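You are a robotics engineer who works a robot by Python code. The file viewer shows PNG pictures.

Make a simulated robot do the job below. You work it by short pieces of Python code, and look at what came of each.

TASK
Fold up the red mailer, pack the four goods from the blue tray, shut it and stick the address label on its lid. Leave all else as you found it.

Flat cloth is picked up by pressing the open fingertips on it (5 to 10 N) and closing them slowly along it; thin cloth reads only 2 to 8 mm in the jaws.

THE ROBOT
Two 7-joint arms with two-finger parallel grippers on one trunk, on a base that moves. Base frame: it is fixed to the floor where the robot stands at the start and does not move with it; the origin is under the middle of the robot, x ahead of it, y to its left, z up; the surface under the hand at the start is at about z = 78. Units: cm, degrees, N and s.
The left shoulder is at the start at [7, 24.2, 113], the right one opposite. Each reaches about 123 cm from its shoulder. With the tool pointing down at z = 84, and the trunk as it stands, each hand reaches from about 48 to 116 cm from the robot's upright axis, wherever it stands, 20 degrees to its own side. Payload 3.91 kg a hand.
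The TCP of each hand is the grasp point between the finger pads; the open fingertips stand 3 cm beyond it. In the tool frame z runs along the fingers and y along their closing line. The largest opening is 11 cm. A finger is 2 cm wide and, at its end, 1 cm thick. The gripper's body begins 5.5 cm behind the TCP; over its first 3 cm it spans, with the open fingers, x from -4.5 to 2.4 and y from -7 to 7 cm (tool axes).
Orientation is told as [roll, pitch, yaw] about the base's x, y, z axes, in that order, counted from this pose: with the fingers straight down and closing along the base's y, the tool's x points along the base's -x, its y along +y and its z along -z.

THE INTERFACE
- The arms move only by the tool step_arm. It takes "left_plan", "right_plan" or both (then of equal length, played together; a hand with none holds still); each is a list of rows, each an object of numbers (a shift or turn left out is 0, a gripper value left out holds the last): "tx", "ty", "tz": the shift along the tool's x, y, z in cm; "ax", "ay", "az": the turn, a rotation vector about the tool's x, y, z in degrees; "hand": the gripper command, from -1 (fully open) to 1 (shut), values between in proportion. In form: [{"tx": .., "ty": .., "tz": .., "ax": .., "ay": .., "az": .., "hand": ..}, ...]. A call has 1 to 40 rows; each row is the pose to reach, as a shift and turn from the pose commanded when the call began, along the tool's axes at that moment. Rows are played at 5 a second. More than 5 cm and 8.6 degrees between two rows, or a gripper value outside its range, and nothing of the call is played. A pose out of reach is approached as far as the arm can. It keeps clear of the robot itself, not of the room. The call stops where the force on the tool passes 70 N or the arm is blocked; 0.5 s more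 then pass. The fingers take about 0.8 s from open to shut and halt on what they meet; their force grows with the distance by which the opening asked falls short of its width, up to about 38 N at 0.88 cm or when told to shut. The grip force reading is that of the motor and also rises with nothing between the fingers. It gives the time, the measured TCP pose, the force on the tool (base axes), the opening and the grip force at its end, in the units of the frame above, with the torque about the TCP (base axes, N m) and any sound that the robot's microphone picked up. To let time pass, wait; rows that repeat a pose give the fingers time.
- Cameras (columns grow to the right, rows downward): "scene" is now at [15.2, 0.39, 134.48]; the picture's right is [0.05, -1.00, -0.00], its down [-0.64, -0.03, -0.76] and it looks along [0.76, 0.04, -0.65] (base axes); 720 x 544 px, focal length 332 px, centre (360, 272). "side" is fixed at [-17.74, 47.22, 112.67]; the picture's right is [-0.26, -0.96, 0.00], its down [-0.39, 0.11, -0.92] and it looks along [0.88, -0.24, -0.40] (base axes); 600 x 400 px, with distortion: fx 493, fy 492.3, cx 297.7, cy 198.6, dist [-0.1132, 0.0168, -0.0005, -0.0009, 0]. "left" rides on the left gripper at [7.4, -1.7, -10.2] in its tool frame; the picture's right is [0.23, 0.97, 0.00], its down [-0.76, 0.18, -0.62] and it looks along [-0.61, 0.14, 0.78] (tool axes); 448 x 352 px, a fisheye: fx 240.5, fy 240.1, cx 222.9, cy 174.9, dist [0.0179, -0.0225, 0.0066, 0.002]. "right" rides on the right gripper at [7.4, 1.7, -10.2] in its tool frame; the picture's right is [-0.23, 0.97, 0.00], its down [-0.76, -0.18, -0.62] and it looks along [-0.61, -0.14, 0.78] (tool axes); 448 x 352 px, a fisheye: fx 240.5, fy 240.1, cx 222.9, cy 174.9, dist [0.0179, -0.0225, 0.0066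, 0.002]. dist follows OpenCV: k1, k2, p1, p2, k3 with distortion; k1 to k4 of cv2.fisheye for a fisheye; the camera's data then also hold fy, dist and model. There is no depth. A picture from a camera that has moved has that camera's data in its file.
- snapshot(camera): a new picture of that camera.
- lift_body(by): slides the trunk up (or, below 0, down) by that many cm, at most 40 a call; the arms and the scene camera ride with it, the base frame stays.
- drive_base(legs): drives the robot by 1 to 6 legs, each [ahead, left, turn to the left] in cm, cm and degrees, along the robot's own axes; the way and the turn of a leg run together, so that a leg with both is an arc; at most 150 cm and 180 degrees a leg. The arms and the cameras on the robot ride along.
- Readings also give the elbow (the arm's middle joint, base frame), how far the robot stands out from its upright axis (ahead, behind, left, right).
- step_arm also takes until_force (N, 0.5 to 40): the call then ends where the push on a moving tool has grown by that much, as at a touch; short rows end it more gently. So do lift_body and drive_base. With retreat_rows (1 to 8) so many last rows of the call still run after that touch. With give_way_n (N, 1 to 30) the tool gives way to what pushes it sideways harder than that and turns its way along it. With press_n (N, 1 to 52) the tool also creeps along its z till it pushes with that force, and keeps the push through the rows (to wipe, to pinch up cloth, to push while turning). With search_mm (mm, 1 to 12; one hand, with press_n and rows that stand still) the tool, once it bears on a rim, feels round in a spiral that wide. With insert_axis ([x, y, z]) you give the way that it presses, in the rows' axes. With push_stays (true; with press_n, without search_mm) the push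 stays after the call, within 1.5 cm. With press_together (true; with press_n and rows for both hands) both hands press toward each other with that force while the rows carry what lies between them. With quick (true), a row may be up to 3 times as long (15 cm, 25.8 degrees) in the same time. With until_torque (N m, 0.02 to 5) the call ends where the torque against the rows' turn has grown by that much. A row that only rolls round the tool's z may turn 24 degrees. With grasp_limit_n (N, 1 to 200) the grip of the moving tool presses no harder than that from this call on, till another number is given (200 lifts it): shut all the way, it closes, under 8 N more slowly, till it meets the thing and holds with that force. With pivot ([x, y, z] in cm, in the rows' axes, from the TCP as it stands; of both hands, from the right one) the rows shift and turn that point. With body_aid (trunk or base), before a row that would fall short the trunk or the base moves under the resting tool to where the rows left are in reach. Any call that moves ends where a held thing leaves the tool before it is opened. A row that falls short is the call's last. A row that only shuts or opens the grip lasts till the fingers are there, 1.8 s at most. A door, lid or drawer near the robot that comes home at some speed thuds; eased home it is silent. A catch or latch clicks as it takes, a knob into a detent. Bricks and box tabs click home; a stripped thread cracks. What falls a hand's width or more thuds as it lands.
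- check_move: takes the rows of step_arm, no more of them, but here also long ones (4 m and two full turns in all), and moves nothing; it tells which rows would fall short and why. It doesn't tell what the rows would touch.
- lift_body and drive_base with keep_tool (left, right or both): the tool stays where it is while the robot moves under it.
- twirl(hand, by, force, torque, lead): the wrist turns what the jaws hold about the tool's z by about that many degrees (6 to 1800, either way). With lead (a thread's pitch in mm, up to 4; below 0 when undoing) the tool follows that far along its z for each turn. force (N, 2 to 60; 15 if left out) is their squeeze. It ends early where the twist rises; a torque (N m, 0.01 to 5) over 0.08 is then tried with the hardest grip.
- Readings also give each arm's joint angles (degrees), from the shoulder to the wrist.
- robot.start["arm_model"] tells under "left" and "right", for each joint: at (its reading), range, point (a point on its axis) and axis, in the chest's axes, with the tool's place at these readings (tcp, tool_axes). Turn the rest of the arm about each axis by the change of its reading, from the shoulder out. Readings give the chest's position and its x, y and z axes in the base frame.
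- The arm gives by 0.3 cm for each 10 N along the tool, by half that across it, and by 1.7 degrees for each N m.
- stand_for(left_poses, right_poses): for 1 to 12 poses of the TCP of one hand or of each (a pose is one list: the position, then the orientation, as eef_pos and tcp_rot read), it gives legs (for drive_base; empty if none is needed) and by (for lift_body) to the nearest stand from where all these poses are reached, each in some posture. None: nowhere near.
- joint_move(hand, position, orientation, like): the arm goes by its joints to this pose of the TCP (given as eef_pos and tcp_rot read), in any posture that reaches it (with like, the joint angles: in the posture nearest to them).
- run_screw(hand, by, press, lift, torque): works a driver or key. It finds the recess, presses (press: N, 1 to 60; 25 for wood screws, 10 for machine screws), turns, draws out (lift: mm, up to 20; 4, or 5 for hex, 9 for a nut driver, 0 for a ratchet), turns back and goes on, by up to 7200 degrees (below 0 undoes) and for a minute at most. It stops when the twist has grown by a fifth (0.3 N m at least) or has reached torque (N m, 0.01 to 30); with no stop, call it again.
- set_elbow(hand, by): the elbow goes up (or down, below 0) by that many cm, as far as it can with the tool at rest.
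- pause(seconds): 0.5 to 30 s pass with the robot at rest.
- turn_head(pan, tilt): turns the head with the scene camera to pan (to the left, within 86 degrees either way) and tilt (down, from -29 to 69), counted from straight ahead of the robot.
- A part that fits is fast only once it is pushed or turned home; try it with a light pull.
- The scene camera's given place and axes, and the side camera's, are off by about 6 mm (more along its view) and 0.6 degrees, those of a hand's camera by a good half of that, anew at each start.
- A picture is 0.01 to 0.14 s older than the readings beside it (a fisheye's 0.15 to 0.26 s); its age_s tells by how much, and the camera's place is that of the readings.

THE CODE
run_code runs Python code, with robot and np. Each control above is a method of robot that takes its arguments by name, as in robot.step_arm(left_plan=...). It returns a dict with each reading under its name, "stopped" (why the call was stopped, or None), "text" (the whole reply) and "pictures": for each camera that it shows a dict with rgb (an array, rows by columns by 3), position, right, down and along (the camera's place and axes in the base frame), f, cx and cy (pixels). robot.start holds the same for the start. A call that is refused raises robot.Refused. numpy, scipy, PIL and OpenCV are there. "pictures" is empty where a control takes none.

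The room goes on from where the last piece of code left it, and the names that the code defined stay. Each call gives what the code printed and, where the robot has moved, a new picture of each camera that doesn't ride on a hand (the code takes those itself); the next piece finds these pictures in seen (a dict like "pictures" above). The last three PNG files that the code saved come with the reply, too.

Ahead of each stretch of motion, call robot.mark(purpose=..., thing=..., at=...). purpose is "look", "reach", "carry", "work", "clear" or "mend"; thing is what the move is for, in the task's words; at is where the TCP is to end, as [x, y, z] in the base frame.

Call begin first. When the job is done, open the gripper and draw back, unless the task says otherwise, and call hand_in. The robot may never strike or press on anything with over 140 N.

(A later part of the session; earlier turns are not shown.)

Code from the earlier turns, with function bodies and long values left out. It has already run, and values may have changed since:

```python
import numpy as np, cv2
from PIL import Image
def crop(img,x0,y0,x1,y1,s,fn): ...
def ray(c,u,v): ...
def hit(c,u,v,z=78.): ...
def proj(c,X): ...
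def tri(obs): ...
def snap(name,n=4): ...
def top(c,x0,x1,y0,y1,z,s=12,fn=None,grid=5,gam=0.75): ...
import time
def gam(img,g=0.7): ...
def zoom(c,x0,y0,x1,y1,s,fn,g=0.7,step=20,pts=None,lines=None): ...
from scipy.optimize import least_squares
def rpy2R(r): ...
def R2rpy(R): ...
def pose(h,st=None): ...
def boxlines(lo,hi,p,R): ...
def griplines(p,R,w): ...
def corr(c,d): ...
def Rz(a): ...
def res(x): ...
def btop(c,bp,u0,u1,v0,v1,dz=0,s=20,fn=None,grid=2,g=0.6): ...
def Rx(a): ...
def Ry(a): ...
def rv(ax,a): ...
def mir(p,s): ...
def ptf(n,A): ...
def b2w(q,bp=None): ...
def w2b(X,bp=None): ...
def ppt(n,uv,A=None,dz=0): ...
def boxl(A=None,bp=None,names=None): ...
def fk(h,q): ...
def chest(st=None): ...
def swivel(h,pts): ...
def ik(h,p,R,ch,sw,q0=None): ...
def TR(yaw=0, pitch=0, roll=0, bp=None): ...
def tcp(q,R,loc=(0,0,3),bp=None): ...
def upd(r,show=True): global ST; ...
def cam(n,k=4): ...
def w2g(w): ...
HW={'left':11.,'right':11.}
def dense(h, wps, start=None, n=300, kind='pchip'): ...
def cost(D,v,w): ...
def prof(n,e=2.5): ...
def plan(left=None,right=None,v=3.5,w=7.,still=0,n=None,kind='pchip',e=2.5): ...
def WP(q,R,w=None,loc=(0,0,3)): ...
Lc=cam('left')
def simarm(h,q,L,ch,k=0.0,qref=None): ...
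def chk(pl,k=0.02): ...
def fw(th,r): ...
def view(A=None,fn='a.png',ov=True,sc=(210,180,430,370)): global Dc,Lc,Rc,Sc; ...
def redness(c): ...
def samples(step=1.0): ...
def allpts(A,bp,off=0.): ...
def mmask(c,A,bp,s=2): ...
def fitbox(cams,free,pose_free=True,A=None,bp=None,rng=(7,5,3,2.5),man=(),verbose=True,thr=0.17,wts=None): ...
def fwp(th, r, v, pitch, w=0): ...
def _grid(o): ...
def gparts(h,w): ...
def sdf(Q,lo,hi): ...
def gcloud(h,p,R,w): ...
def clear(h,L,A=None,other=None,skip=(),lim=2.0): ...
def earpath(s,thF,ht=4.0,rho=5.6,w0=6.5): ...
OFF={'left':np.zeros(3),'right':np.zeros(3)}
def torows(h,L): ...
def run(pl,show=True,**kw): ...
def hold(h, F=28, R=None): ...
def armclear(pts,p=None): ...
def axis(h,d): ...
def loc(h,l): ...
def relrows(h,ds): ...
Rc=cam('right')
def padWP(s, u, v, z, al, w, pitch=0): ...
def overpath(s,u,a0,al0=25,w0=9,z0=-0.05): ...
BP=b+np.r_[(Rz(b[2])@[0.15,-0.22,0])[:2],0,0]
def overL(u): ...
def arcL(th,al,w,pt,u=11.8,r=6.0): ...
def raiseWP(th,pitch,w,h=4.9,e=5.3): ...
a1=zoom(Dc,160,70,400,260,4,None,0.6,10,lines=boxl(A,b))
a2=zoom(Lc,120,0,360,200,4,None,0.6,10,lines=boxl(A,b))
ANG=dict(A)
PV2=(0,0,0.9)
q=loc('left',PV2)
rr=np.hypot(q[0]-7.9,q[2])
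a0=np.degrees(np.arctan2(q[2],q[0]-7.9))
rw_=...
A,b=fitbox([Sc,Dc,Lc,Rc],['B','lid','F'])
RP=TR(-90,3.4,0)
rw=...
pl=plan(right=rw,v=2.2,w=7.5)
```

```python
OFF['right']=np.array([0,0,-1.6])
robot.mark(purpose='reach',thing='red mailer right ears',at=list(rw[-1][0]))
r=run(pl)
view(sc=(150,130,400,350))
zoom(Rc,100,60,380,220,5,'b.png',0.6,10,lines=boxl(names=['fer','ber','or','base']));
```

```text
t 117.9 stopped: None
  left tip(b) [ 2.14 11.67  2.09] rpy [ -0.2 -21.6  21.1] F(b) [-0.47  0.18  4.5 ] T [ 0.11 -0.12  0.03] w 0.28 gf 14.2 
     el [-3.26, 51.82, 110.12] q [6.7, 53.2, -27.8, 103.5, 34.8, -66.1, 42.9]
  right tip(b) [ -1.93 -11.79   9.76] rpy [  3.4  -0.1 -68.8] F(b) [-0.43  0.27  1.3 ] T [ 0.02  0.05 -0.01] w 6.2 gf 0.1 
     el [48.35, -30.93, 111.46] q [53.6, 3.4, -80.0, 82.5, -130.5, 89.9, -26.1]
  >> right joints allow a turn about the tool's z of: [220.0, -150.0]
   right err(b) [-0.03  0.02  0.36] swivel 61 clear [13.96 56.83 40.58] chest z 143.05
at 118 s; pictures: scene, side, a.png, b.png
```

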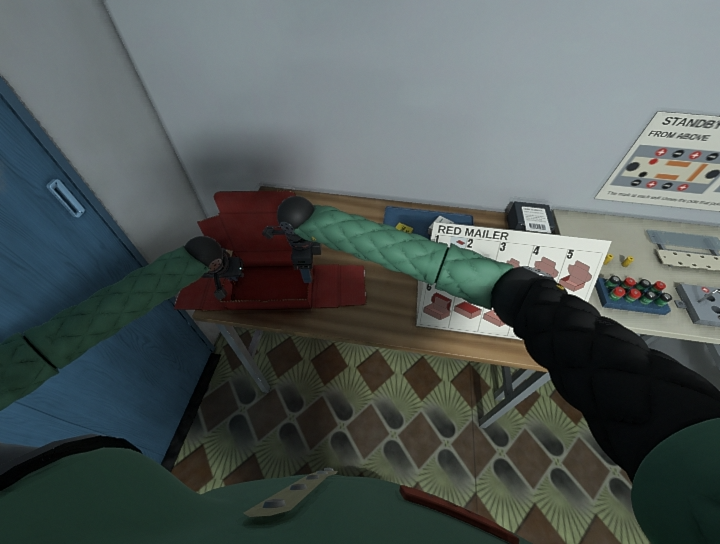

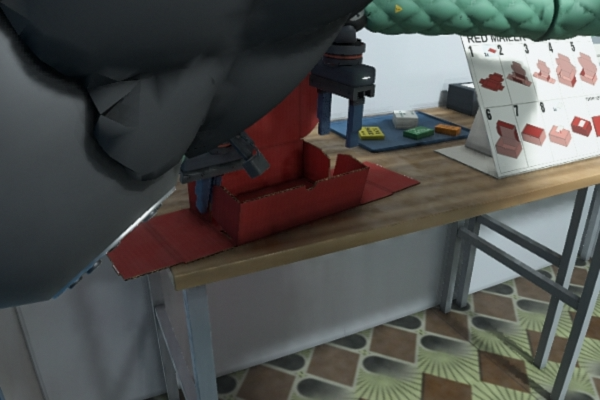

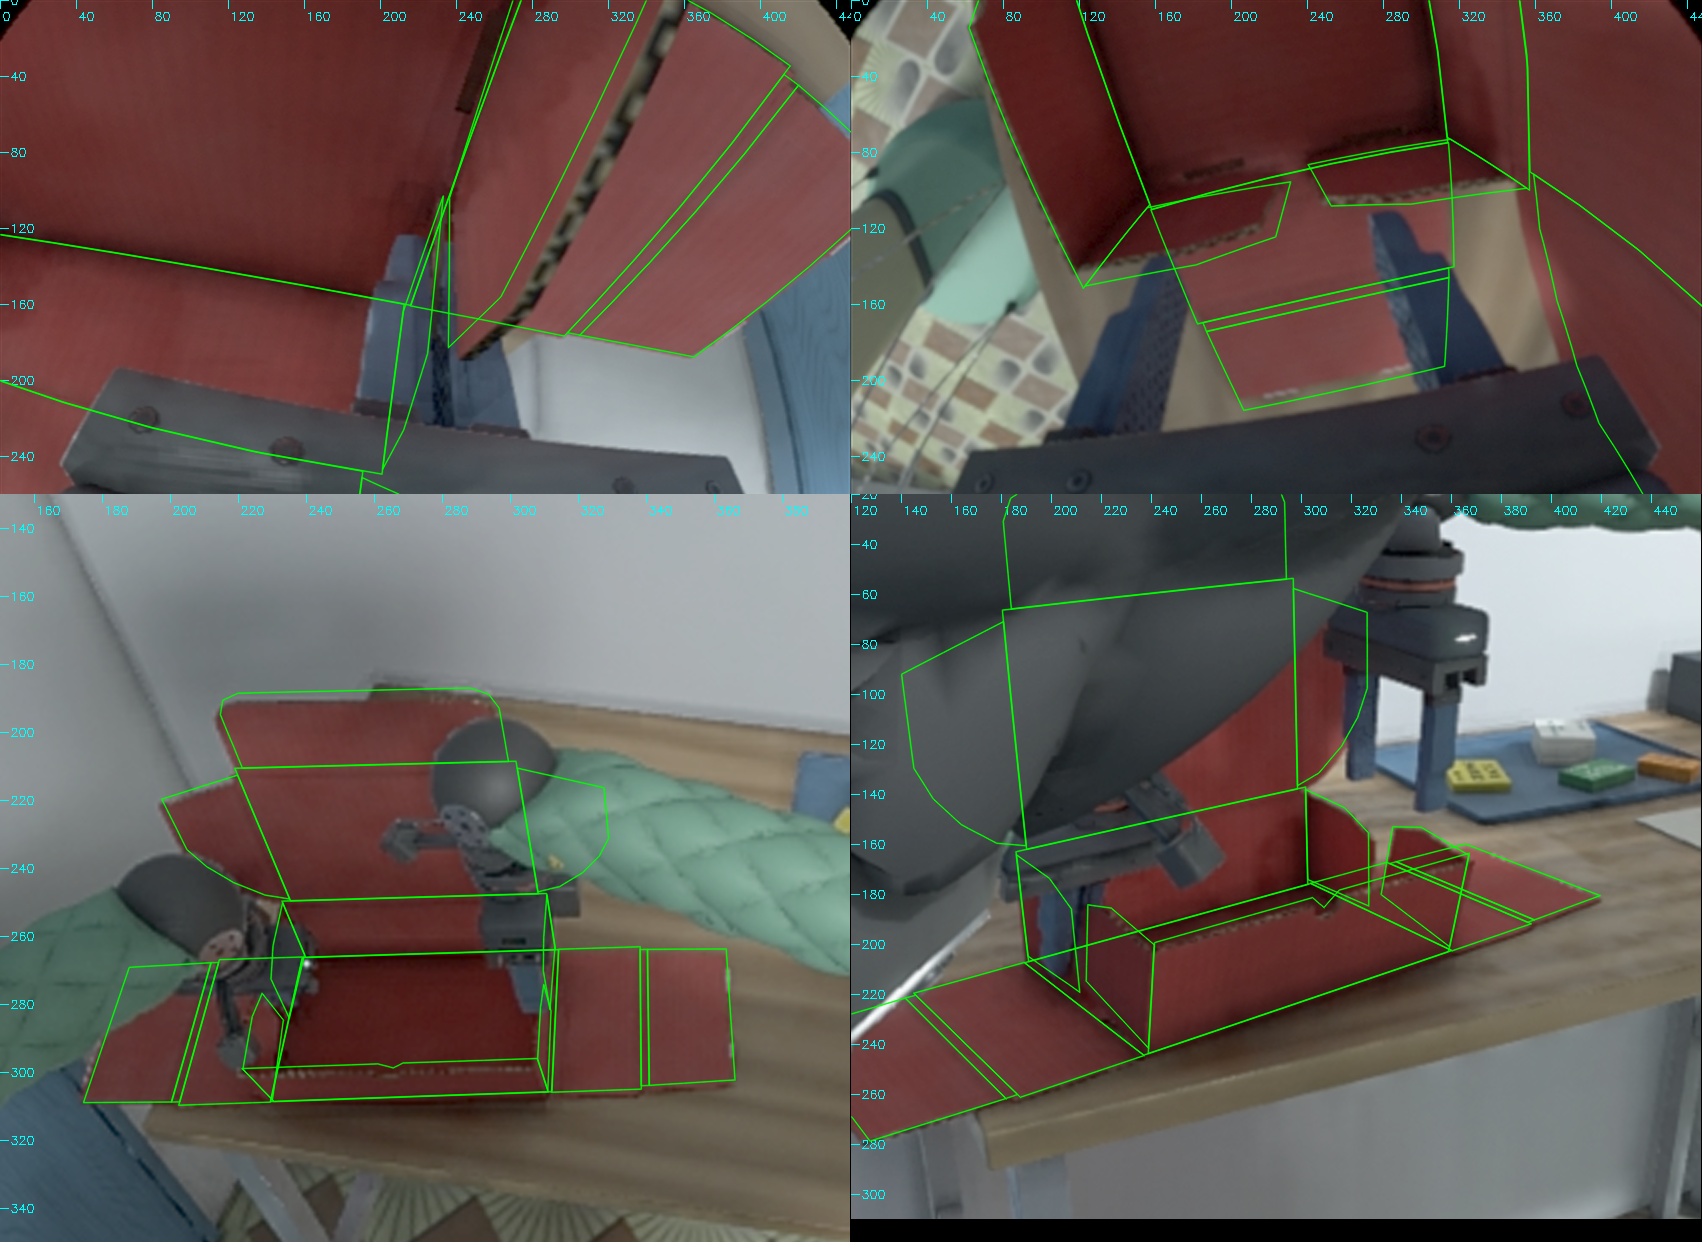

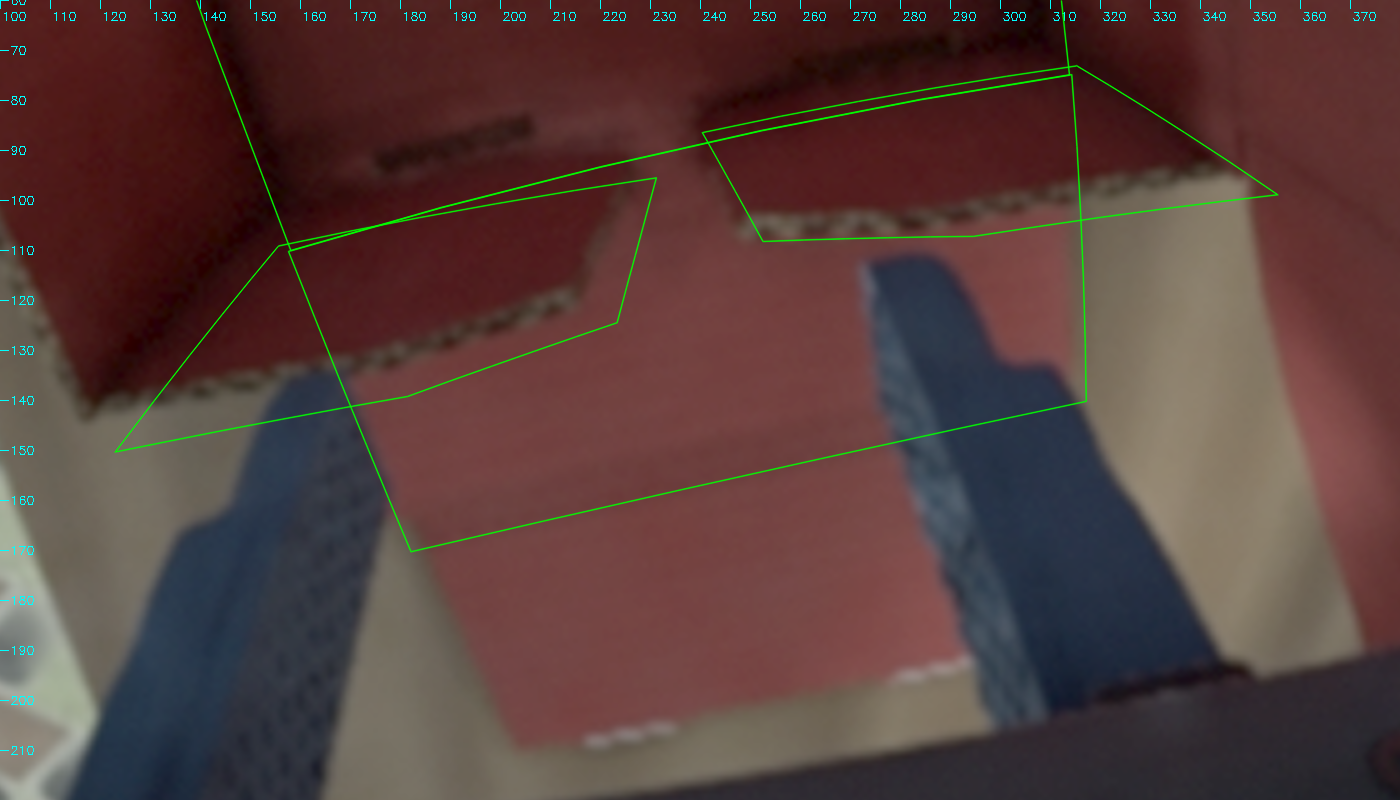

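```python
man=[(Rc,'fer',(-15.4,-11.75),(117.6,142.4)),(Rc,'fer',(-13.8,-19.25),(215,119)),(Rc,'fer',(-8.3,-19.25),(228,92)),(Rc,'ber',(13.85,-19.25),(248,105.6)),(Rc,'ber',(15.45,-11.75),(349,94.4)),(Rc,'ber',(8.3,-19.25),(239.4,81)),(Rc,'base',(-4.2,-11.45),(191,88.6)),(Rc,'ir',(-4.2,-28.15),(226.4,207)),(Rc,'ir',(4.2,-28.15),(287,193.8)),(Rc,'ir',(-7.35,-28),(202.4,210))]
def manfit(man,free,A=None,bp=None,fz=False):
    A=dict(A or ANG);bp=np.array(BP if bp is None else bp)
    def un(x):
        b=bp.copy();b[:3]=x[:3];b[3]=bp[3]+(x[3] if fz else 0);a=dict(A);a.update(zip(free,x[4:]));return a,b
    def res(x):
        a,b=un(x);return np.r_[np.concatenate([proj(c,b2w(ppt(n,p,a),b))[0]-px for c,n,p,px in man]),x[3]/0.3,(x[:3]-bp[:3])/[2,2,4]]
    s=least_squares(res,np.r_[bp[:3],0,[A[k] for k in free]]);a,b=un(s.x)
    print('manfit',b,'shift(b)',(np.r_[b[:2]-bp[:2],0]@Rz(bp[2]))[:2],{k:round(float(a[k]),1) for k in free},'res',s.fun[:-4].round(1));return a,b
Ar,br=manfit(man,['F','B','fer','ber'],fz=True)
for n,p in(('fer',(-15.1,-16.5)),('ber',(15.1,-16.5))): print(n,w2b(b2w(ppt(n,p,Ar),br)))
A,b=fitbox([Sc,Dc],['B','lid','F'])
```

```text
manfit [54.98 31.77 20.27 77.71] shift(b) [0.2  0.36] {'F': 75.4, 'B': 89.9, 'fer': 89.3, 'ber': 89.0} res [-0.3 -0.7  0.1  0.5  0.6 -0.7 -0.2 -1.7  0.  -0.4 -0.5  2.3 -0.1  0.  -0.3  0.4 -0.1  1.1  0.9  0.9]
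fer [[ -5.12 -11.35   7.63]]
ber [[  3.16 -11.53   6.67]]
fit [54.35 31.53 20.64 78.25] [0.04 0.04 0.11] {'B': (90.3, 0.9), 'lid': (-1.1, 1.3), 'F': (79.2, 1.2)} n [67, 85] rms 0.79
at 118 s; pictures: none, as the robot has not moved
```

```python
q=loc('right',(0,0,3));print(q)
d0=np.array([-2.0,-11.5,8.35])-q
ds=[d0*0.4,d0*0.8,d0,d0,d0]+[d0+np.array([1.95*f,0,-0.8*f]) for f in prof(7,2)];ds+=[ds[-1]]*2
robot.mark(purpose='work',thing='red mailer right ears',at=list(tcp((0,-11.5,7.2),RP)))
r=upd(robot.step_arm(right_plan=relrows('right',ds),press_n=7,push_stays=True,insert_axis=axis('right',(0,0,-1))))
ANG.update(F=90,B=89.5)
view(sc=(150,130,400,350))
zoom(Rc,100,60,380,220,5,'b.png',0.6,10);
```

```text
[ -1.93 -11.79   9.76]
t 120.9 stopped: None
  left tip(b) [ 2.15 11.68  2.1 ] rpy [ -0.1 -21.5  21.2] F(b) [1.37 0.75 5.3 ] T [ 0.1  -0.04 -0.02] w 0.28 gf 14.2 
     el [-3.28, 52.16, 110.19] q [6.8, 53.2, -27.9, 103.3, 35.0, -66.3, 42.7]
  right tip(b) [ -0.01 -11.52   7.31] rpy [  3.   -0.2 -68.9] F(b) [-2.13  1.15  5.  ] T [ 0.    0.29 -0.06] w 6.22 gf 0.2 
     el [48.07, -29.29, 111.41] q [53.5, 1.8, -80.6, 77.3, -130.3, 87.2, -28.4]
  >> right joints allow a turn about the tool's z of: [220.0, -150.0]
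at 121 s; pictures: scene, side, a.png, b.png
```

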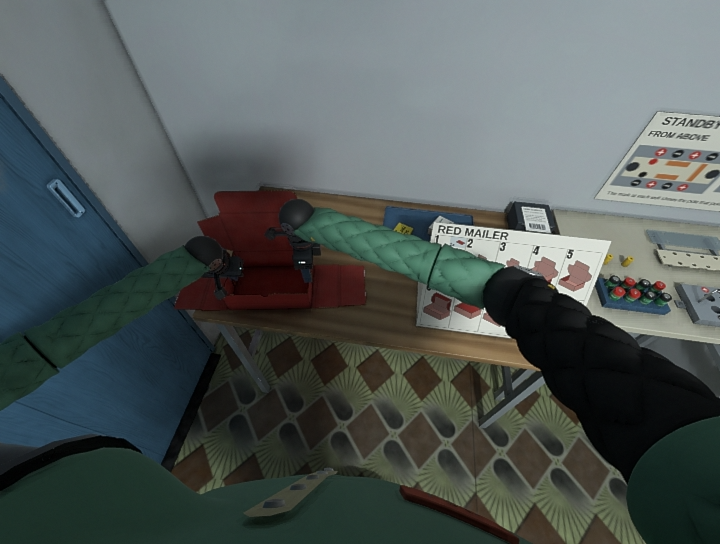

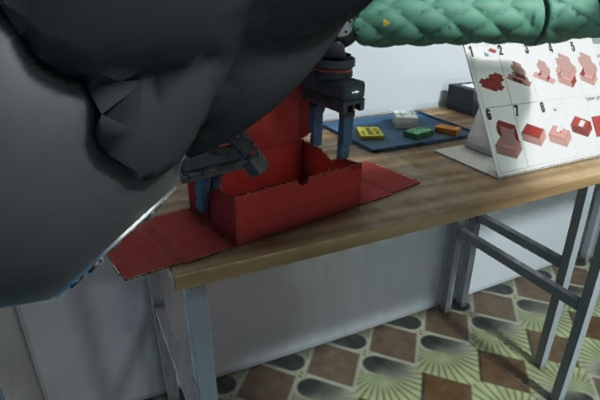

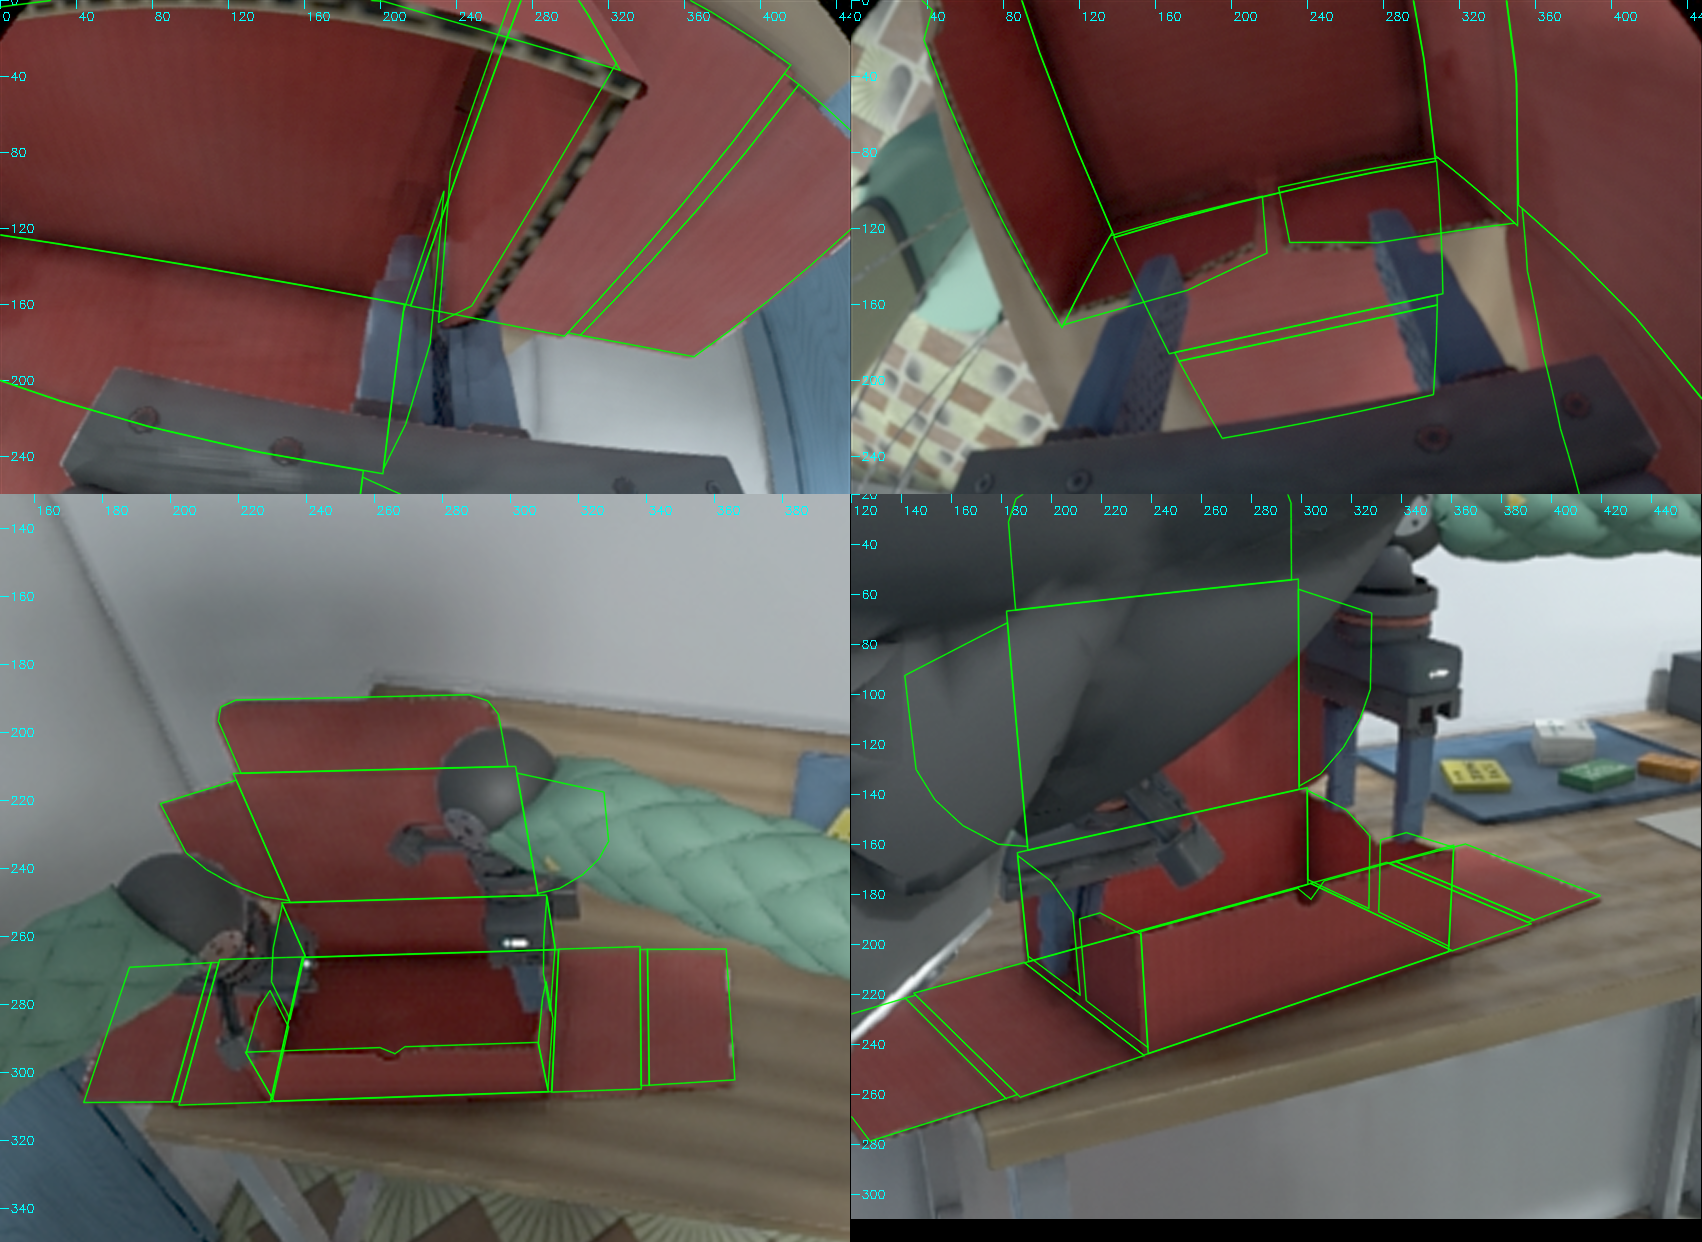

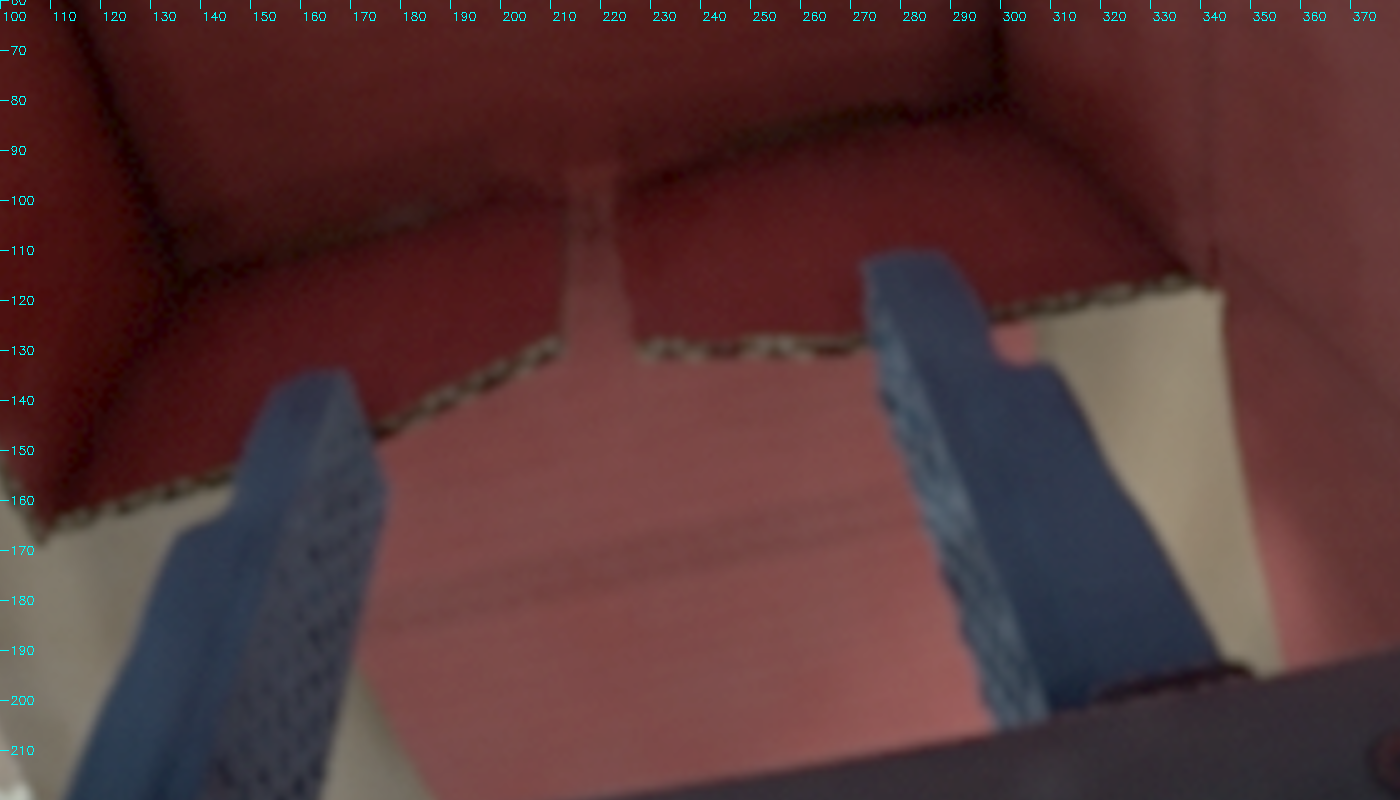

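```python
def fpolys(T,al,w):
    a=np.radians(al);d=np.array([-np.sin(a),-np.cos(a)]);y=np.array([np.cos(a),-np.sin(a)])
    c=np.array(T)-y*w/2;P=lambda yy,zz:c+y*yy+d*(zz-3)
    out=[]
    for s in (1,-1):
        out.append(np.array([P(s*w/2,3),P(s*(w/2+1),3),P(s*(w/2+1),.2),P(s*w/2,.2)]))
        out.append(np.array([P(s*w/2,.2),P(s*(w/2+1.5),.2),P(s*(w/2+1.5),-5.5),P(s*w/2,-5.5)]))
    out.append(np.array([P(-6,-5.5),P(6,-5.5),P(6,-12),P(-6,-12)]))
    return out
LEN=np.array([7.75,0.7,7.65])
def chain(th):
    a=np.cumsum(th);J=np.vstack([[12.05,0],[12.05,0]+np.cumsum(np.c_[np.cos(a),np.sin(a)]*LEN[:,None],0)]);return J
def segc(a,b,p):
    t=np.clip((p-a)@(b-a)/((b-a)@(b-a)),0,1);return a+t*(b-a),t
def sim2d(keys,mu_pad=1.0,mu_b=0.37,steps=60,th0=(0,0,0),thp0=(0,0,0),ear=7.3,draw=None):
    th=np.radians(np.array(th0,float));tp=np.radians(np.array(thp0,float));k=19.6;KC=60.;log=[];anch={}
    K=np.array([[*T,al,w] for T,al,w in keys],float);prev=None;frames=[]
    for i in range(len(K)-1):
      for f in np.arange(1,steps+1)/steps:
        x=K[i]*(1-f)+K[i+1]*f;PL=fpolys(x[:2],x[2],x[3])
        for it in range(14):
            J=chain(th);tau=-k*(th-tp);H=np.eye(3)*k*1.0;cs=[]
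            for pi,Pg in enumerate(PL):
                for vi in range(4):
                    for li in range(3):
                        c,t=segc(J[li],J[li+1],Pg[vi]);dv=c-Pg[vi];dd=np.linalg.norm(dv)
                        if dd<0.3 and (0<t<1): cs.append(((pi,vi,li),li,c,dv/(dd+1e-9),0.3-dd,mu_pad if (pi<4 and vi in(0,3)) else mu_b,Pg[vi]))
                    for li in range(3):
                        c,t=segc(Pg[vi],Pg[(vi+1)%4],J[li+1]);dv=J[li+1]-c;dd=np.linalg.norm(dv)
                        if dd<0.3 and 0<t<1: cs.append(((pi,vi,li,1),li,J[li+1],dv/(dd+1e-9),0.3-dd,mu_pad if (pi<4 and vi==3) else mu_b,c))
            for li in (1,2):
                c,t=segc(J[li],J[li+1],np.array([11.72,ear-.15]));dv=c-[11.72,ear-.15];dd=np.linalg.norm(dv)
                if dd<0.3: cs.append((('e',li),li,c,dv/(dd+1e-9),0.3-dd,0,None))
            for li in (0,2):
                if J[li+1][1]<-0.02 and J[li+1][0]<20.4: cs.append((('t',li),li,J[li+1],np.array([0,1.]),-0.02-J[li+1][1],0,None))
            if th[0]>np.radians(90.5): tau[0]-=3000*(th[0]-np.radians(90.5));H[0,0]+=3000
            Ft=np.zeros(2)
            for key,li,c,n,pen,mu,fp in cs:
                Jc=np.zeros((2,3))
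                for j in range(li+1): r=c-J[j];Jc[:,j]=[-r[1],r[0]]
                N=KC*pen;F=N*n;jn=n@Jc;H+=KC*np.outer(jn,jn)
                if mu>0 and prev is not None:
                    t=np.array([-n[1],n[0]]);Pg=PL[key[0]];Pp=prev[0][key[0]]
                    B=np.c_[Pg[1]-Pg[0],Pg[3]-Pg[0]];cf=np.linalg.solve(B,fp-Pg[0]);fprev=Pp[0]+np.c_[Pp[1]-Pp[0],Pp[3]-Pp[0]]@cf
                    slip=t@((fp-fprev)-Jc@(th-prev[1]));g=mu*N/np.sqrt(slip**2+0.004**2);F=F+g*slip*t;jt=t@Jc;H+=g*np.outer(jt,jt)
                tau+=Jc.T@F
                if fp is not None: Ft+=F
            d=np.linalg.solve(H,tau);th=th+d*min(1,0.02/(np.abs(d).max()+1e-9))
        tp=np.maximum(tp,0.57*(th-np.radians(15)));prev=(PL,th.copy());log.append((np.degrees(th),Ft))
        if f in(0.5,1): frames.append((PL,chain(th)))
      m=max(np.linalg.norm(l[1]) for l in log[-steps:])
      print(' key',i+1,'outer %.0f ridge %.0f+%.0f'%tuple(np.degrees(th)),'F',Ft.round(1),'maxF %.1f'%m,'end',chain(th)[-1].round(1))
    if draw:
        ims=[]
        for PL,J in frames[1::2]:
            im=np.full((300,380,3),255,np.uint8);g=lambda P:np.c_[(36-P[:,0])*11,(22-P[:,1])*11].astype(np.int32)
            for Pg in PL: cv2.polylines(im,[g(Pg)],True,(0,80,200),1)
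            cv2.polylines(im,[g(np.vstack([[2,0],J]))],False,(200,0,0),2);cv2.polylines(im,[g(np.array([[11.72,.3],[11.72,ear]]))],False,(0,150,0),1);ims.append(im)
        while len(ims)%4: ims.append(ims[0]*0+255)
        Image.fromarray(np.vstack([np.hstack(ims[i:i+4]) for i in range(0,len(ims),4)])).save(draw)
KEYS=[((27.0,-3.3),50,0.0),((26.6,0.5),50,0),((24.5,4.0),52,0),((21.0,5.6),55,0),((18.0,5.4),55,1.5),((15.2,5.6),55,3.0),((12.4,6.2),50,3.6),((12.4,6.3),30,3.6),((12.4,6.0),10,3.6),((12.4,4.5),0,3.4),((12.4,2.6),0,3.0),((12.4,2.6),0,1.35)]
t0=time.time();sim2d(KEYS,draw='a.png');print(time.time()-t0)
```

```text
key 1 outer 9 ridge 5+4 F [-0.1  0.2] maxF 0.2 end [27.7  3.7]
 key 2 outer 19 ridge 9+8 F [-0.3  0.3] maxF 0.4 end [26.1  7.5]
 key 3 outer 36 ridge 7+5 F [-0.8  0.3] maxF 0.9 end [23.9 10.8]
 key 4 outer 60 ridge 4+1 F [-1.5  0.1] maxF 1.5 end [19.5 14.3]
 key 5 outer 85 ridge 6+2 F [-1.7  0.5] maxF 1.8 end [12.2 16.1]
 key 6 outer 91 ridge 47+21 F [-5.4 -2.4] maxF 10.5 end [ 4.2 11. ]
 key 7 outer 91 ridge 61+35 F [-3.3 -4.4] maxF 5.8 end [3.7 7.3]
 key 8 outer 91 ridge 74+49 F [-1.  -5.1] maxF 5.5 end [4.9 3.7]
 key 9 outer 90 ridge 84+64 F [-0.1 -5.2] maxF 5.7 end [7.3 1.4]
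 key 10 outer 89 ridge 88+74 F [-0.1 -4.7] maxF 5.2 end [9.  0.5]
 key 11 outer 89 ridge 86+93 F [-0.3  1.6] maxF 2.2 end [11.2  0.2]
29.382092475891113
at 121 s; pictures: a.png
```

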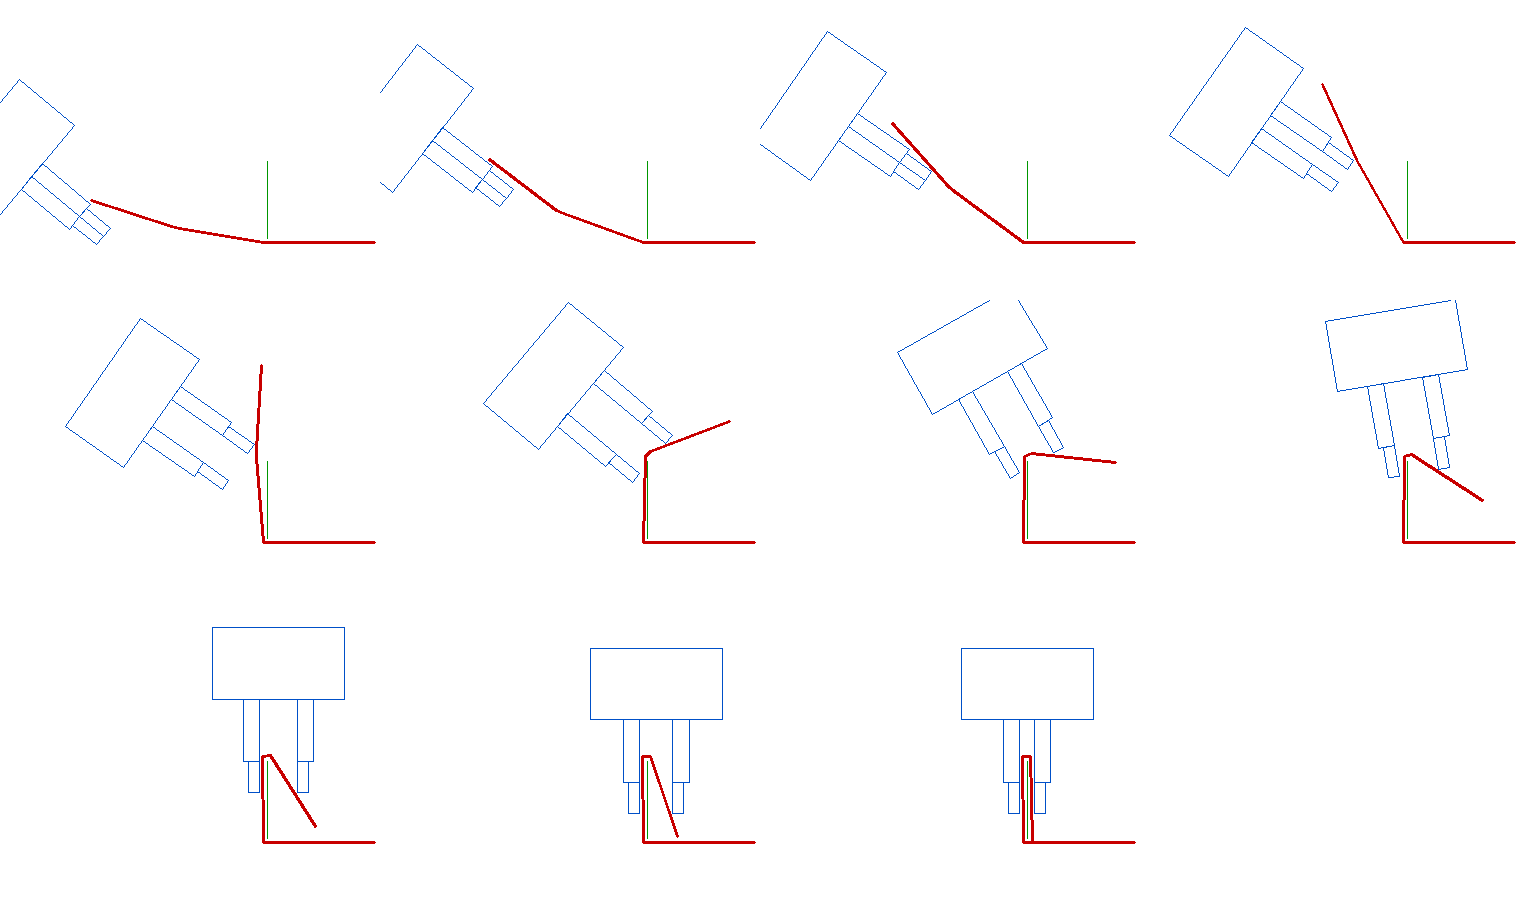

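```python
KEYS=[((27.0,-3.3),50,0.0),((26.6,0.5),50,0),((24.8,3.8),52,0.6),((22,5.0),55,2.5),((18.8,5.3),55,4.8),((15.3,5.7),55,5.6),((12.5,6.1),50,5.6),((12.45,6.1),28,5.2),((12.4,5.6),8,4.8),((12.4,4.2),0,4.0),((12.4,2.8),0,2.8),((12.4,2.8),0,1.3)]
sim2d(KEYS,draw='a.png',steps=30);sim2d(KEYS,0.4,0.2,steps=30);sim2d(KEYS,1.5,0.8,steps=30)
```

```text
key 1 outer 9 ridge 5+4 F [-0.1  0.2] maxF 0.2 end [27.7  3.7]
 key 2 outer 20 ridge 9+8 F [-0.2  0.3] maxF 0.4 end [26.   7.7]
 key 3 outer 42 ridge 9+7 F [-0.9  0.2] maxF 4.2 end [22.3 12.2]
 key 4 outer 68 ridge 10+8 F [-1.1  0.5] maxF 1.3 end [15.6 15.5]
 key 5 outer 87 ridge 14+11 F [-1.4 -0. ] maxF 1.4 end [ 9.4 15.5]
 key 6 outer 91 ridge 34+22 F [-2.6 -0.5] maxF 3.0 end [ 5.2 12.5]
 key 7 outer 91 ridge 51+36 F [-2.3 -2.3] maxF 3.3 end [3.7 8.4]
 key 8 outer 91 ridge 68+51 F [-1.  -3.5] maxF 3.6 end [4.6 4.3]
 key 9 outer 90 ridge 80+64 F [-0.2 -4.4] maxF 4.6 end [6.9 1.7]
 key 10 outer 89 ridge 89+74 F [-0.1 -5.1] maxF 5.1 end [9.1 0.5]
 key 11 outer 89 ridge 86+94 F [-0.1  2.4] maxF 2.6 end [11.3  0.2]
 key 1 outer 9 ridge 5+4 F [-0.1  0.2] maxF 0.2 end [27.7  3.7]
 key 2 outer 20 ridge 9+8 F [-0.2  0.3] maxF 0.4 end [26.   7.7]
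 key 3 outer 42 ridge 9+7 F [-0.8  0.3] maxF 0.9 end [22.4 12.2]
 key 4 outer 68 ridge 10+8 F [-1.2  0.3] maxF 1.2 end [15.5 15.5]
 key 5 outer 87 ridge 15+12 F [-1.4 -0.3] maxF 1.4 end [ 9.4 15.5]
 key 6 outer 91 ridge 33+23 F [-1.7 -1.2] maxF 2.4 end [ 5.2 12.5]
 key 7 outer 91 ridge 50+38 F [-1.  -2.4] maxF 2.6 end [3.8 8.4]
 key 8 outer 89 ridge 65+54 F [-0.7 -3.1] maxF 3.2 end [4.8 4.4]
 key 9 outer 90 ridge 77+67 F [-0.3 -3.2] maxF 3.8 end [6.9 1.7]
 key 10 outer 89 ridge 86+78 F [-0.3 -2.8] maxF 3.2 end [9.2 0.5]
 key 11 outer 89 ridge 87+93 F [-0.1  1. ] maxF 1.0 end [11.3  0.1]
 key 1 outer 4 ridge 8+8 F [-2.  -0.3] maxF 17.9 end [27.7  3.1]
 key 2 outer 13 ridge 18+10 F [-9.  -2.2] maxF 9.2 end [26.   7.1]
 key 3 outer 15 ridge 29+25 F [-1.3 -0.6] maxF 12.0 end [22.9  9.5]
 key 4 outer 26 ridge 43+29 F [-4.3 -2.3] maxF 15.8 end [18.  11.7]
 key 5 outer 41 ridge 50+15 F [-13.3 -11.7] maxF 37.9 end [15.8 13.1]
 key 6 outer 55 ridge 42+25 F [-2.3 -2.1] maxF 45.2 end [12.3 13.6]
 key 7 outer 65 ridge 31+38 F [ 7.7 19.2] maxF 20.6 end [10.  13.2]
 key 8 outer 69 ridge 45+31 F [-1.6 -2. ] maxF 23.4 end [ 8.2 12.3]
 key 9 outer 64 ridge 51+40 F [-0.7 -0.9] maxF 16.8 end [ 8.1 10.8]
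 key 10 outer 45 ridge 53+43 F [-0.4 -1.3] maxF 1.3 end [11.6 11. ]
 key 11 outer 42 ridge 53+43 F [-0.3 -1.3] maxF 1.4 end [12.1 11. ]
at 121 s; pictures: a.png
```

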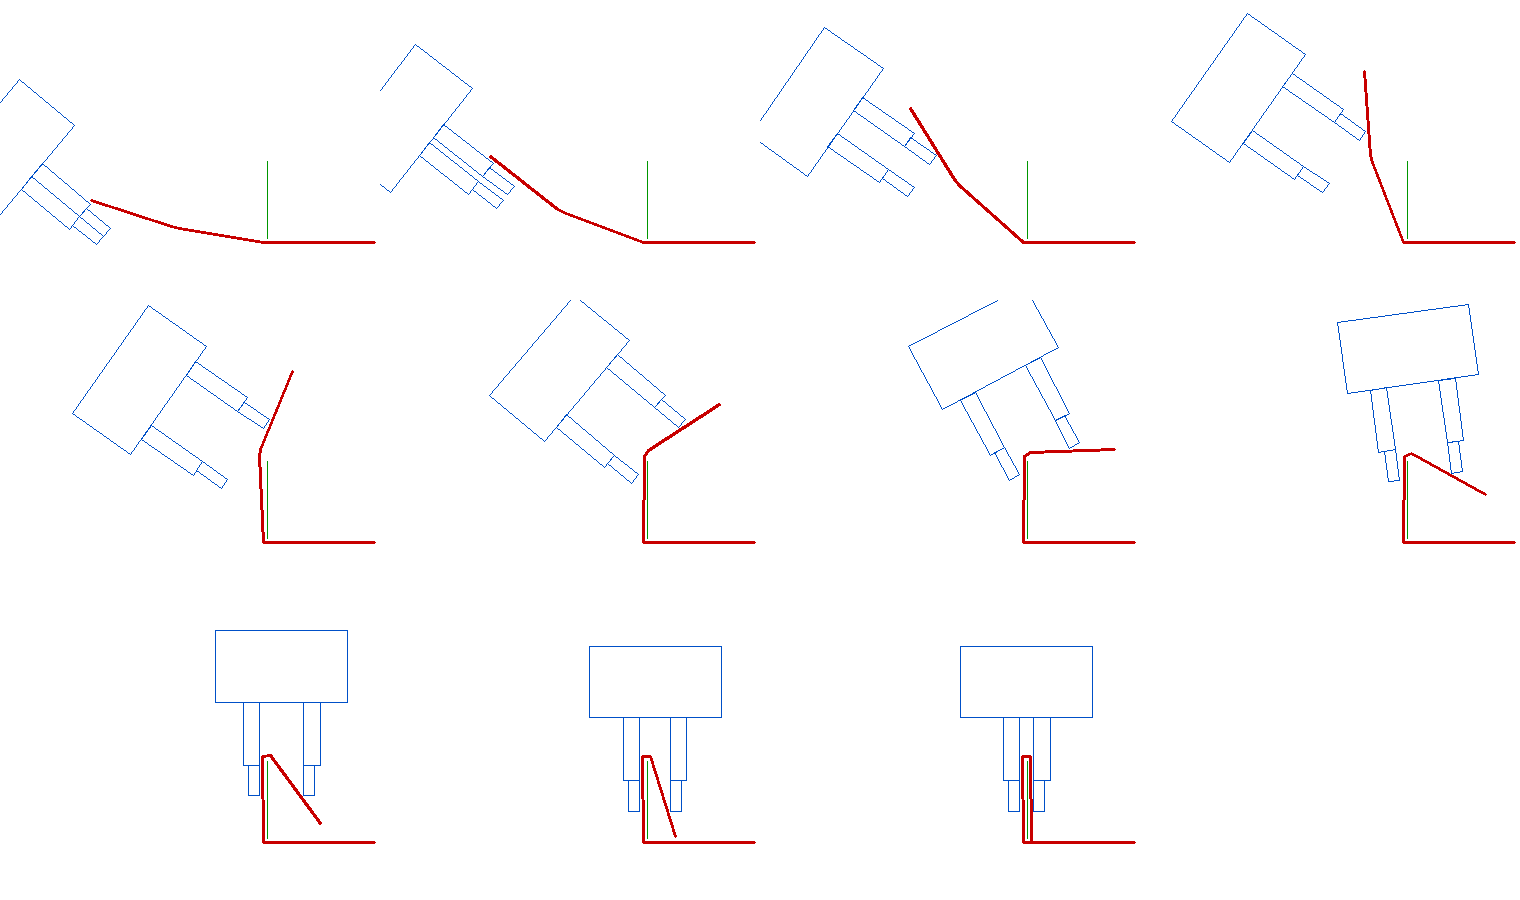

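```python
robot.mark(purpose='work',thing='red mailer right ears',at=list(pose('right')[0]))
r=upd(robot.step_arm(right_plan=[{}]*3,press_n=26,push_stays=True,insert_axis=axis('right',(0,0,-1))));OFF['right']=np.array([0,0,-0.95])
def KW(key,s=1,u=0.,dv=0,dz=0,pitch=0):
    (v,z),al,w=key;return padWP(s,u,s*(v+dv),z+dz,al,w,pitch)
KEYS=[((26.3,-4.1),50,0.0),((25.6,-0.2),52,0),((24.2,3.2),54,0.6),((22,5.0),55,2.5),((18.8,5.3),55,4.8),((15.3,5.7),55,5.6),((12.5,6.1),50,5.6),((12.45,6.1),28,5.2),((12.4,5.6),8,4.8),((12.4,4.2),0,4.0),((12.4,2.8),0,2.8),((12.4,2.8),0,1.3)]
p,R=pose('left');up=-R[:,2]
lw=[(p+up*0.01,R,2.0),(p+up*4.2,R,2.2),WP((-0.5,14,9.2),TR(0,15,-4),2.2),WP((-0.5,23,8),TR(0,5,-17),1.2),padWP(1,0,30,2.5,28,0),padWP(1,0,29.6,-2.3,36,0),KW(KEYS[0])]
pl=plan(left=lw,v=2.8,w=7)
ANG['B']=87
clear('left',pl['left'],lim=1.5);chk(pl)
```

```text
t 121.8 stopped: None
  left tip(b) [ 2.19 11.66  2.17] rpy [ -0.2 -21.2  21.1] F(b) [2.23 0.21 6.2 ] T [0.13 0.13 0.03] w 0.28 gf 14.1 
     el [-2.81, 51.81, 110.23] q [7.1, 53.1, -28.0, 103.0, 35.4, -66.5, 42.5]
  right tip(b) [  0.15 -11.42   7.06] rpy [  2.5  -0.3 -68.5] F(b) [ 1.98 -1.52 22.4 ] T [-0.06  0.79  0.04] w 6.17 gf 0.1 
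     el [48.0, -29.22, 111.38] q [53.5, 1.4, -80.6, 76.2, -129.8, 87.1, -29.2]
  >> right joints allow a turn about the tool's z of: [220.0, -150.0]
left 18 near: {('f+', 'fel'): (0.22, 0), ('f-', 'fel'): (0.36, 0), ('f+', 'bel'): (0.18, 0), ('f-', 'bel'): (0.35, 0), ('low', 'z'): (-4.88, 16), ('f-', 'il'): (0.55, 17)}
{'left': 18} every row is in reach
   left clear card/leftwall/backwall [48.65  1.95 43.97] q [  7.  48. -12.  62. 103. -80. -17.] max|j6| 80.0 sw 67.0
at 122 s; pictures: scene, side
```

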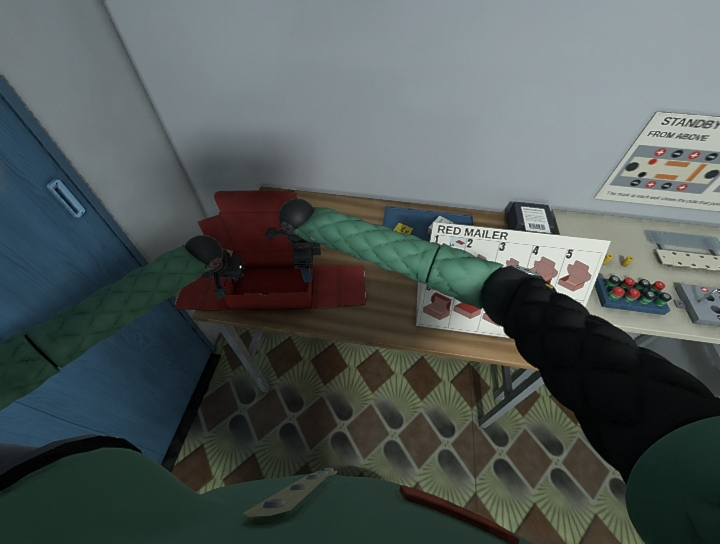

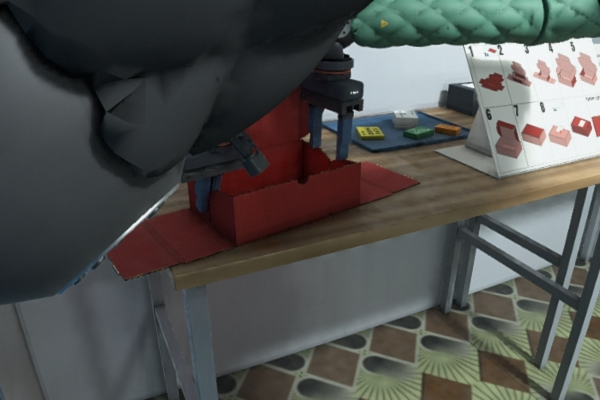

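```python
KEYS[0]=((26.7,-4.3),44,0.0);KEYS[1]=((25.7,-0.2),48,0);KEYS[2]=((24.2,3.2),52,0.6)
HW['left']=2.0
lw=[(p+up*4.2,R,2.0),WP((-0.5,14,9.2),TR(0,15,-4),2.0),WP((-0.5,23,8),TR(0,5,-16),1.0),padWP(1,0,30,2.5,26,0),padWP(1,0,29.7,-2.3,33,0),KW(KEYS[0])]
pl=plan(left=lw,v=2.8,w=7);pl['left']=[(p,R,2.0)]*2+pl['left'];HW['left']=0
OFF['left']=np.array([0,0,-0.15])
robot.mark(purpose='reach',thing='red mailer left side wall',at=list(lw[-1][0]))
r=run(pl,grasp_limit_n=200)
view(sc=(110,130,380,350))
A,b=fitbox([Sc,Dc,Lc,Rc],['B','lid','F','fel','bel','ol'])
```

```text
t 125.7 stopped: None
  left tip(b) [-0.06 26.91 -4.35] rpy [-43.9  -0.1  21. ] F(b) [-0.49  0.94 -0.4 ] T [ 0.01 -0.01 -0.02] w 0.0 gf 29.3 
     el [-3.5, 50.98, 108.86] q [5.6, 50.7, -13.2, 66.6, 100.3, -75.6, -13.4]
  right tip(b) [  0.2  -11.4    7.01] rpy [  2.6  -0.3 -68.8] F(b) [ 5.49 -1.6  25.6 ] T [-0.09  0.65  0.09] w 6.17 gf 0.1 
     el [47.79, -29.26, 111.54] q [53.6, 1.5, -80.7, 76.4, -129.9, 87.0, -29.1]
  >> left joints allow a turn about the tool's z of: [150.0, -190.0]
   left err(b) [-0.05  0.21 -0.05] swivel 71 clear [71.13  3.25 46.92] chest z 142.99
fit [54.16 31.45 21.   78.25] [0.03 0.04 0.11] {'B': (86.7, 0.6), 'lid': (1.3, 1.2), 'F': (98.5, 0.4), 'fel': (71.2, 36.6), 'bel': (94.9, 1.7), 'ol': (2.0, 0.5)} n [103, 74, 26, 24] rms 1.04
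at 126 s; pictures: scene, side, a.png
```

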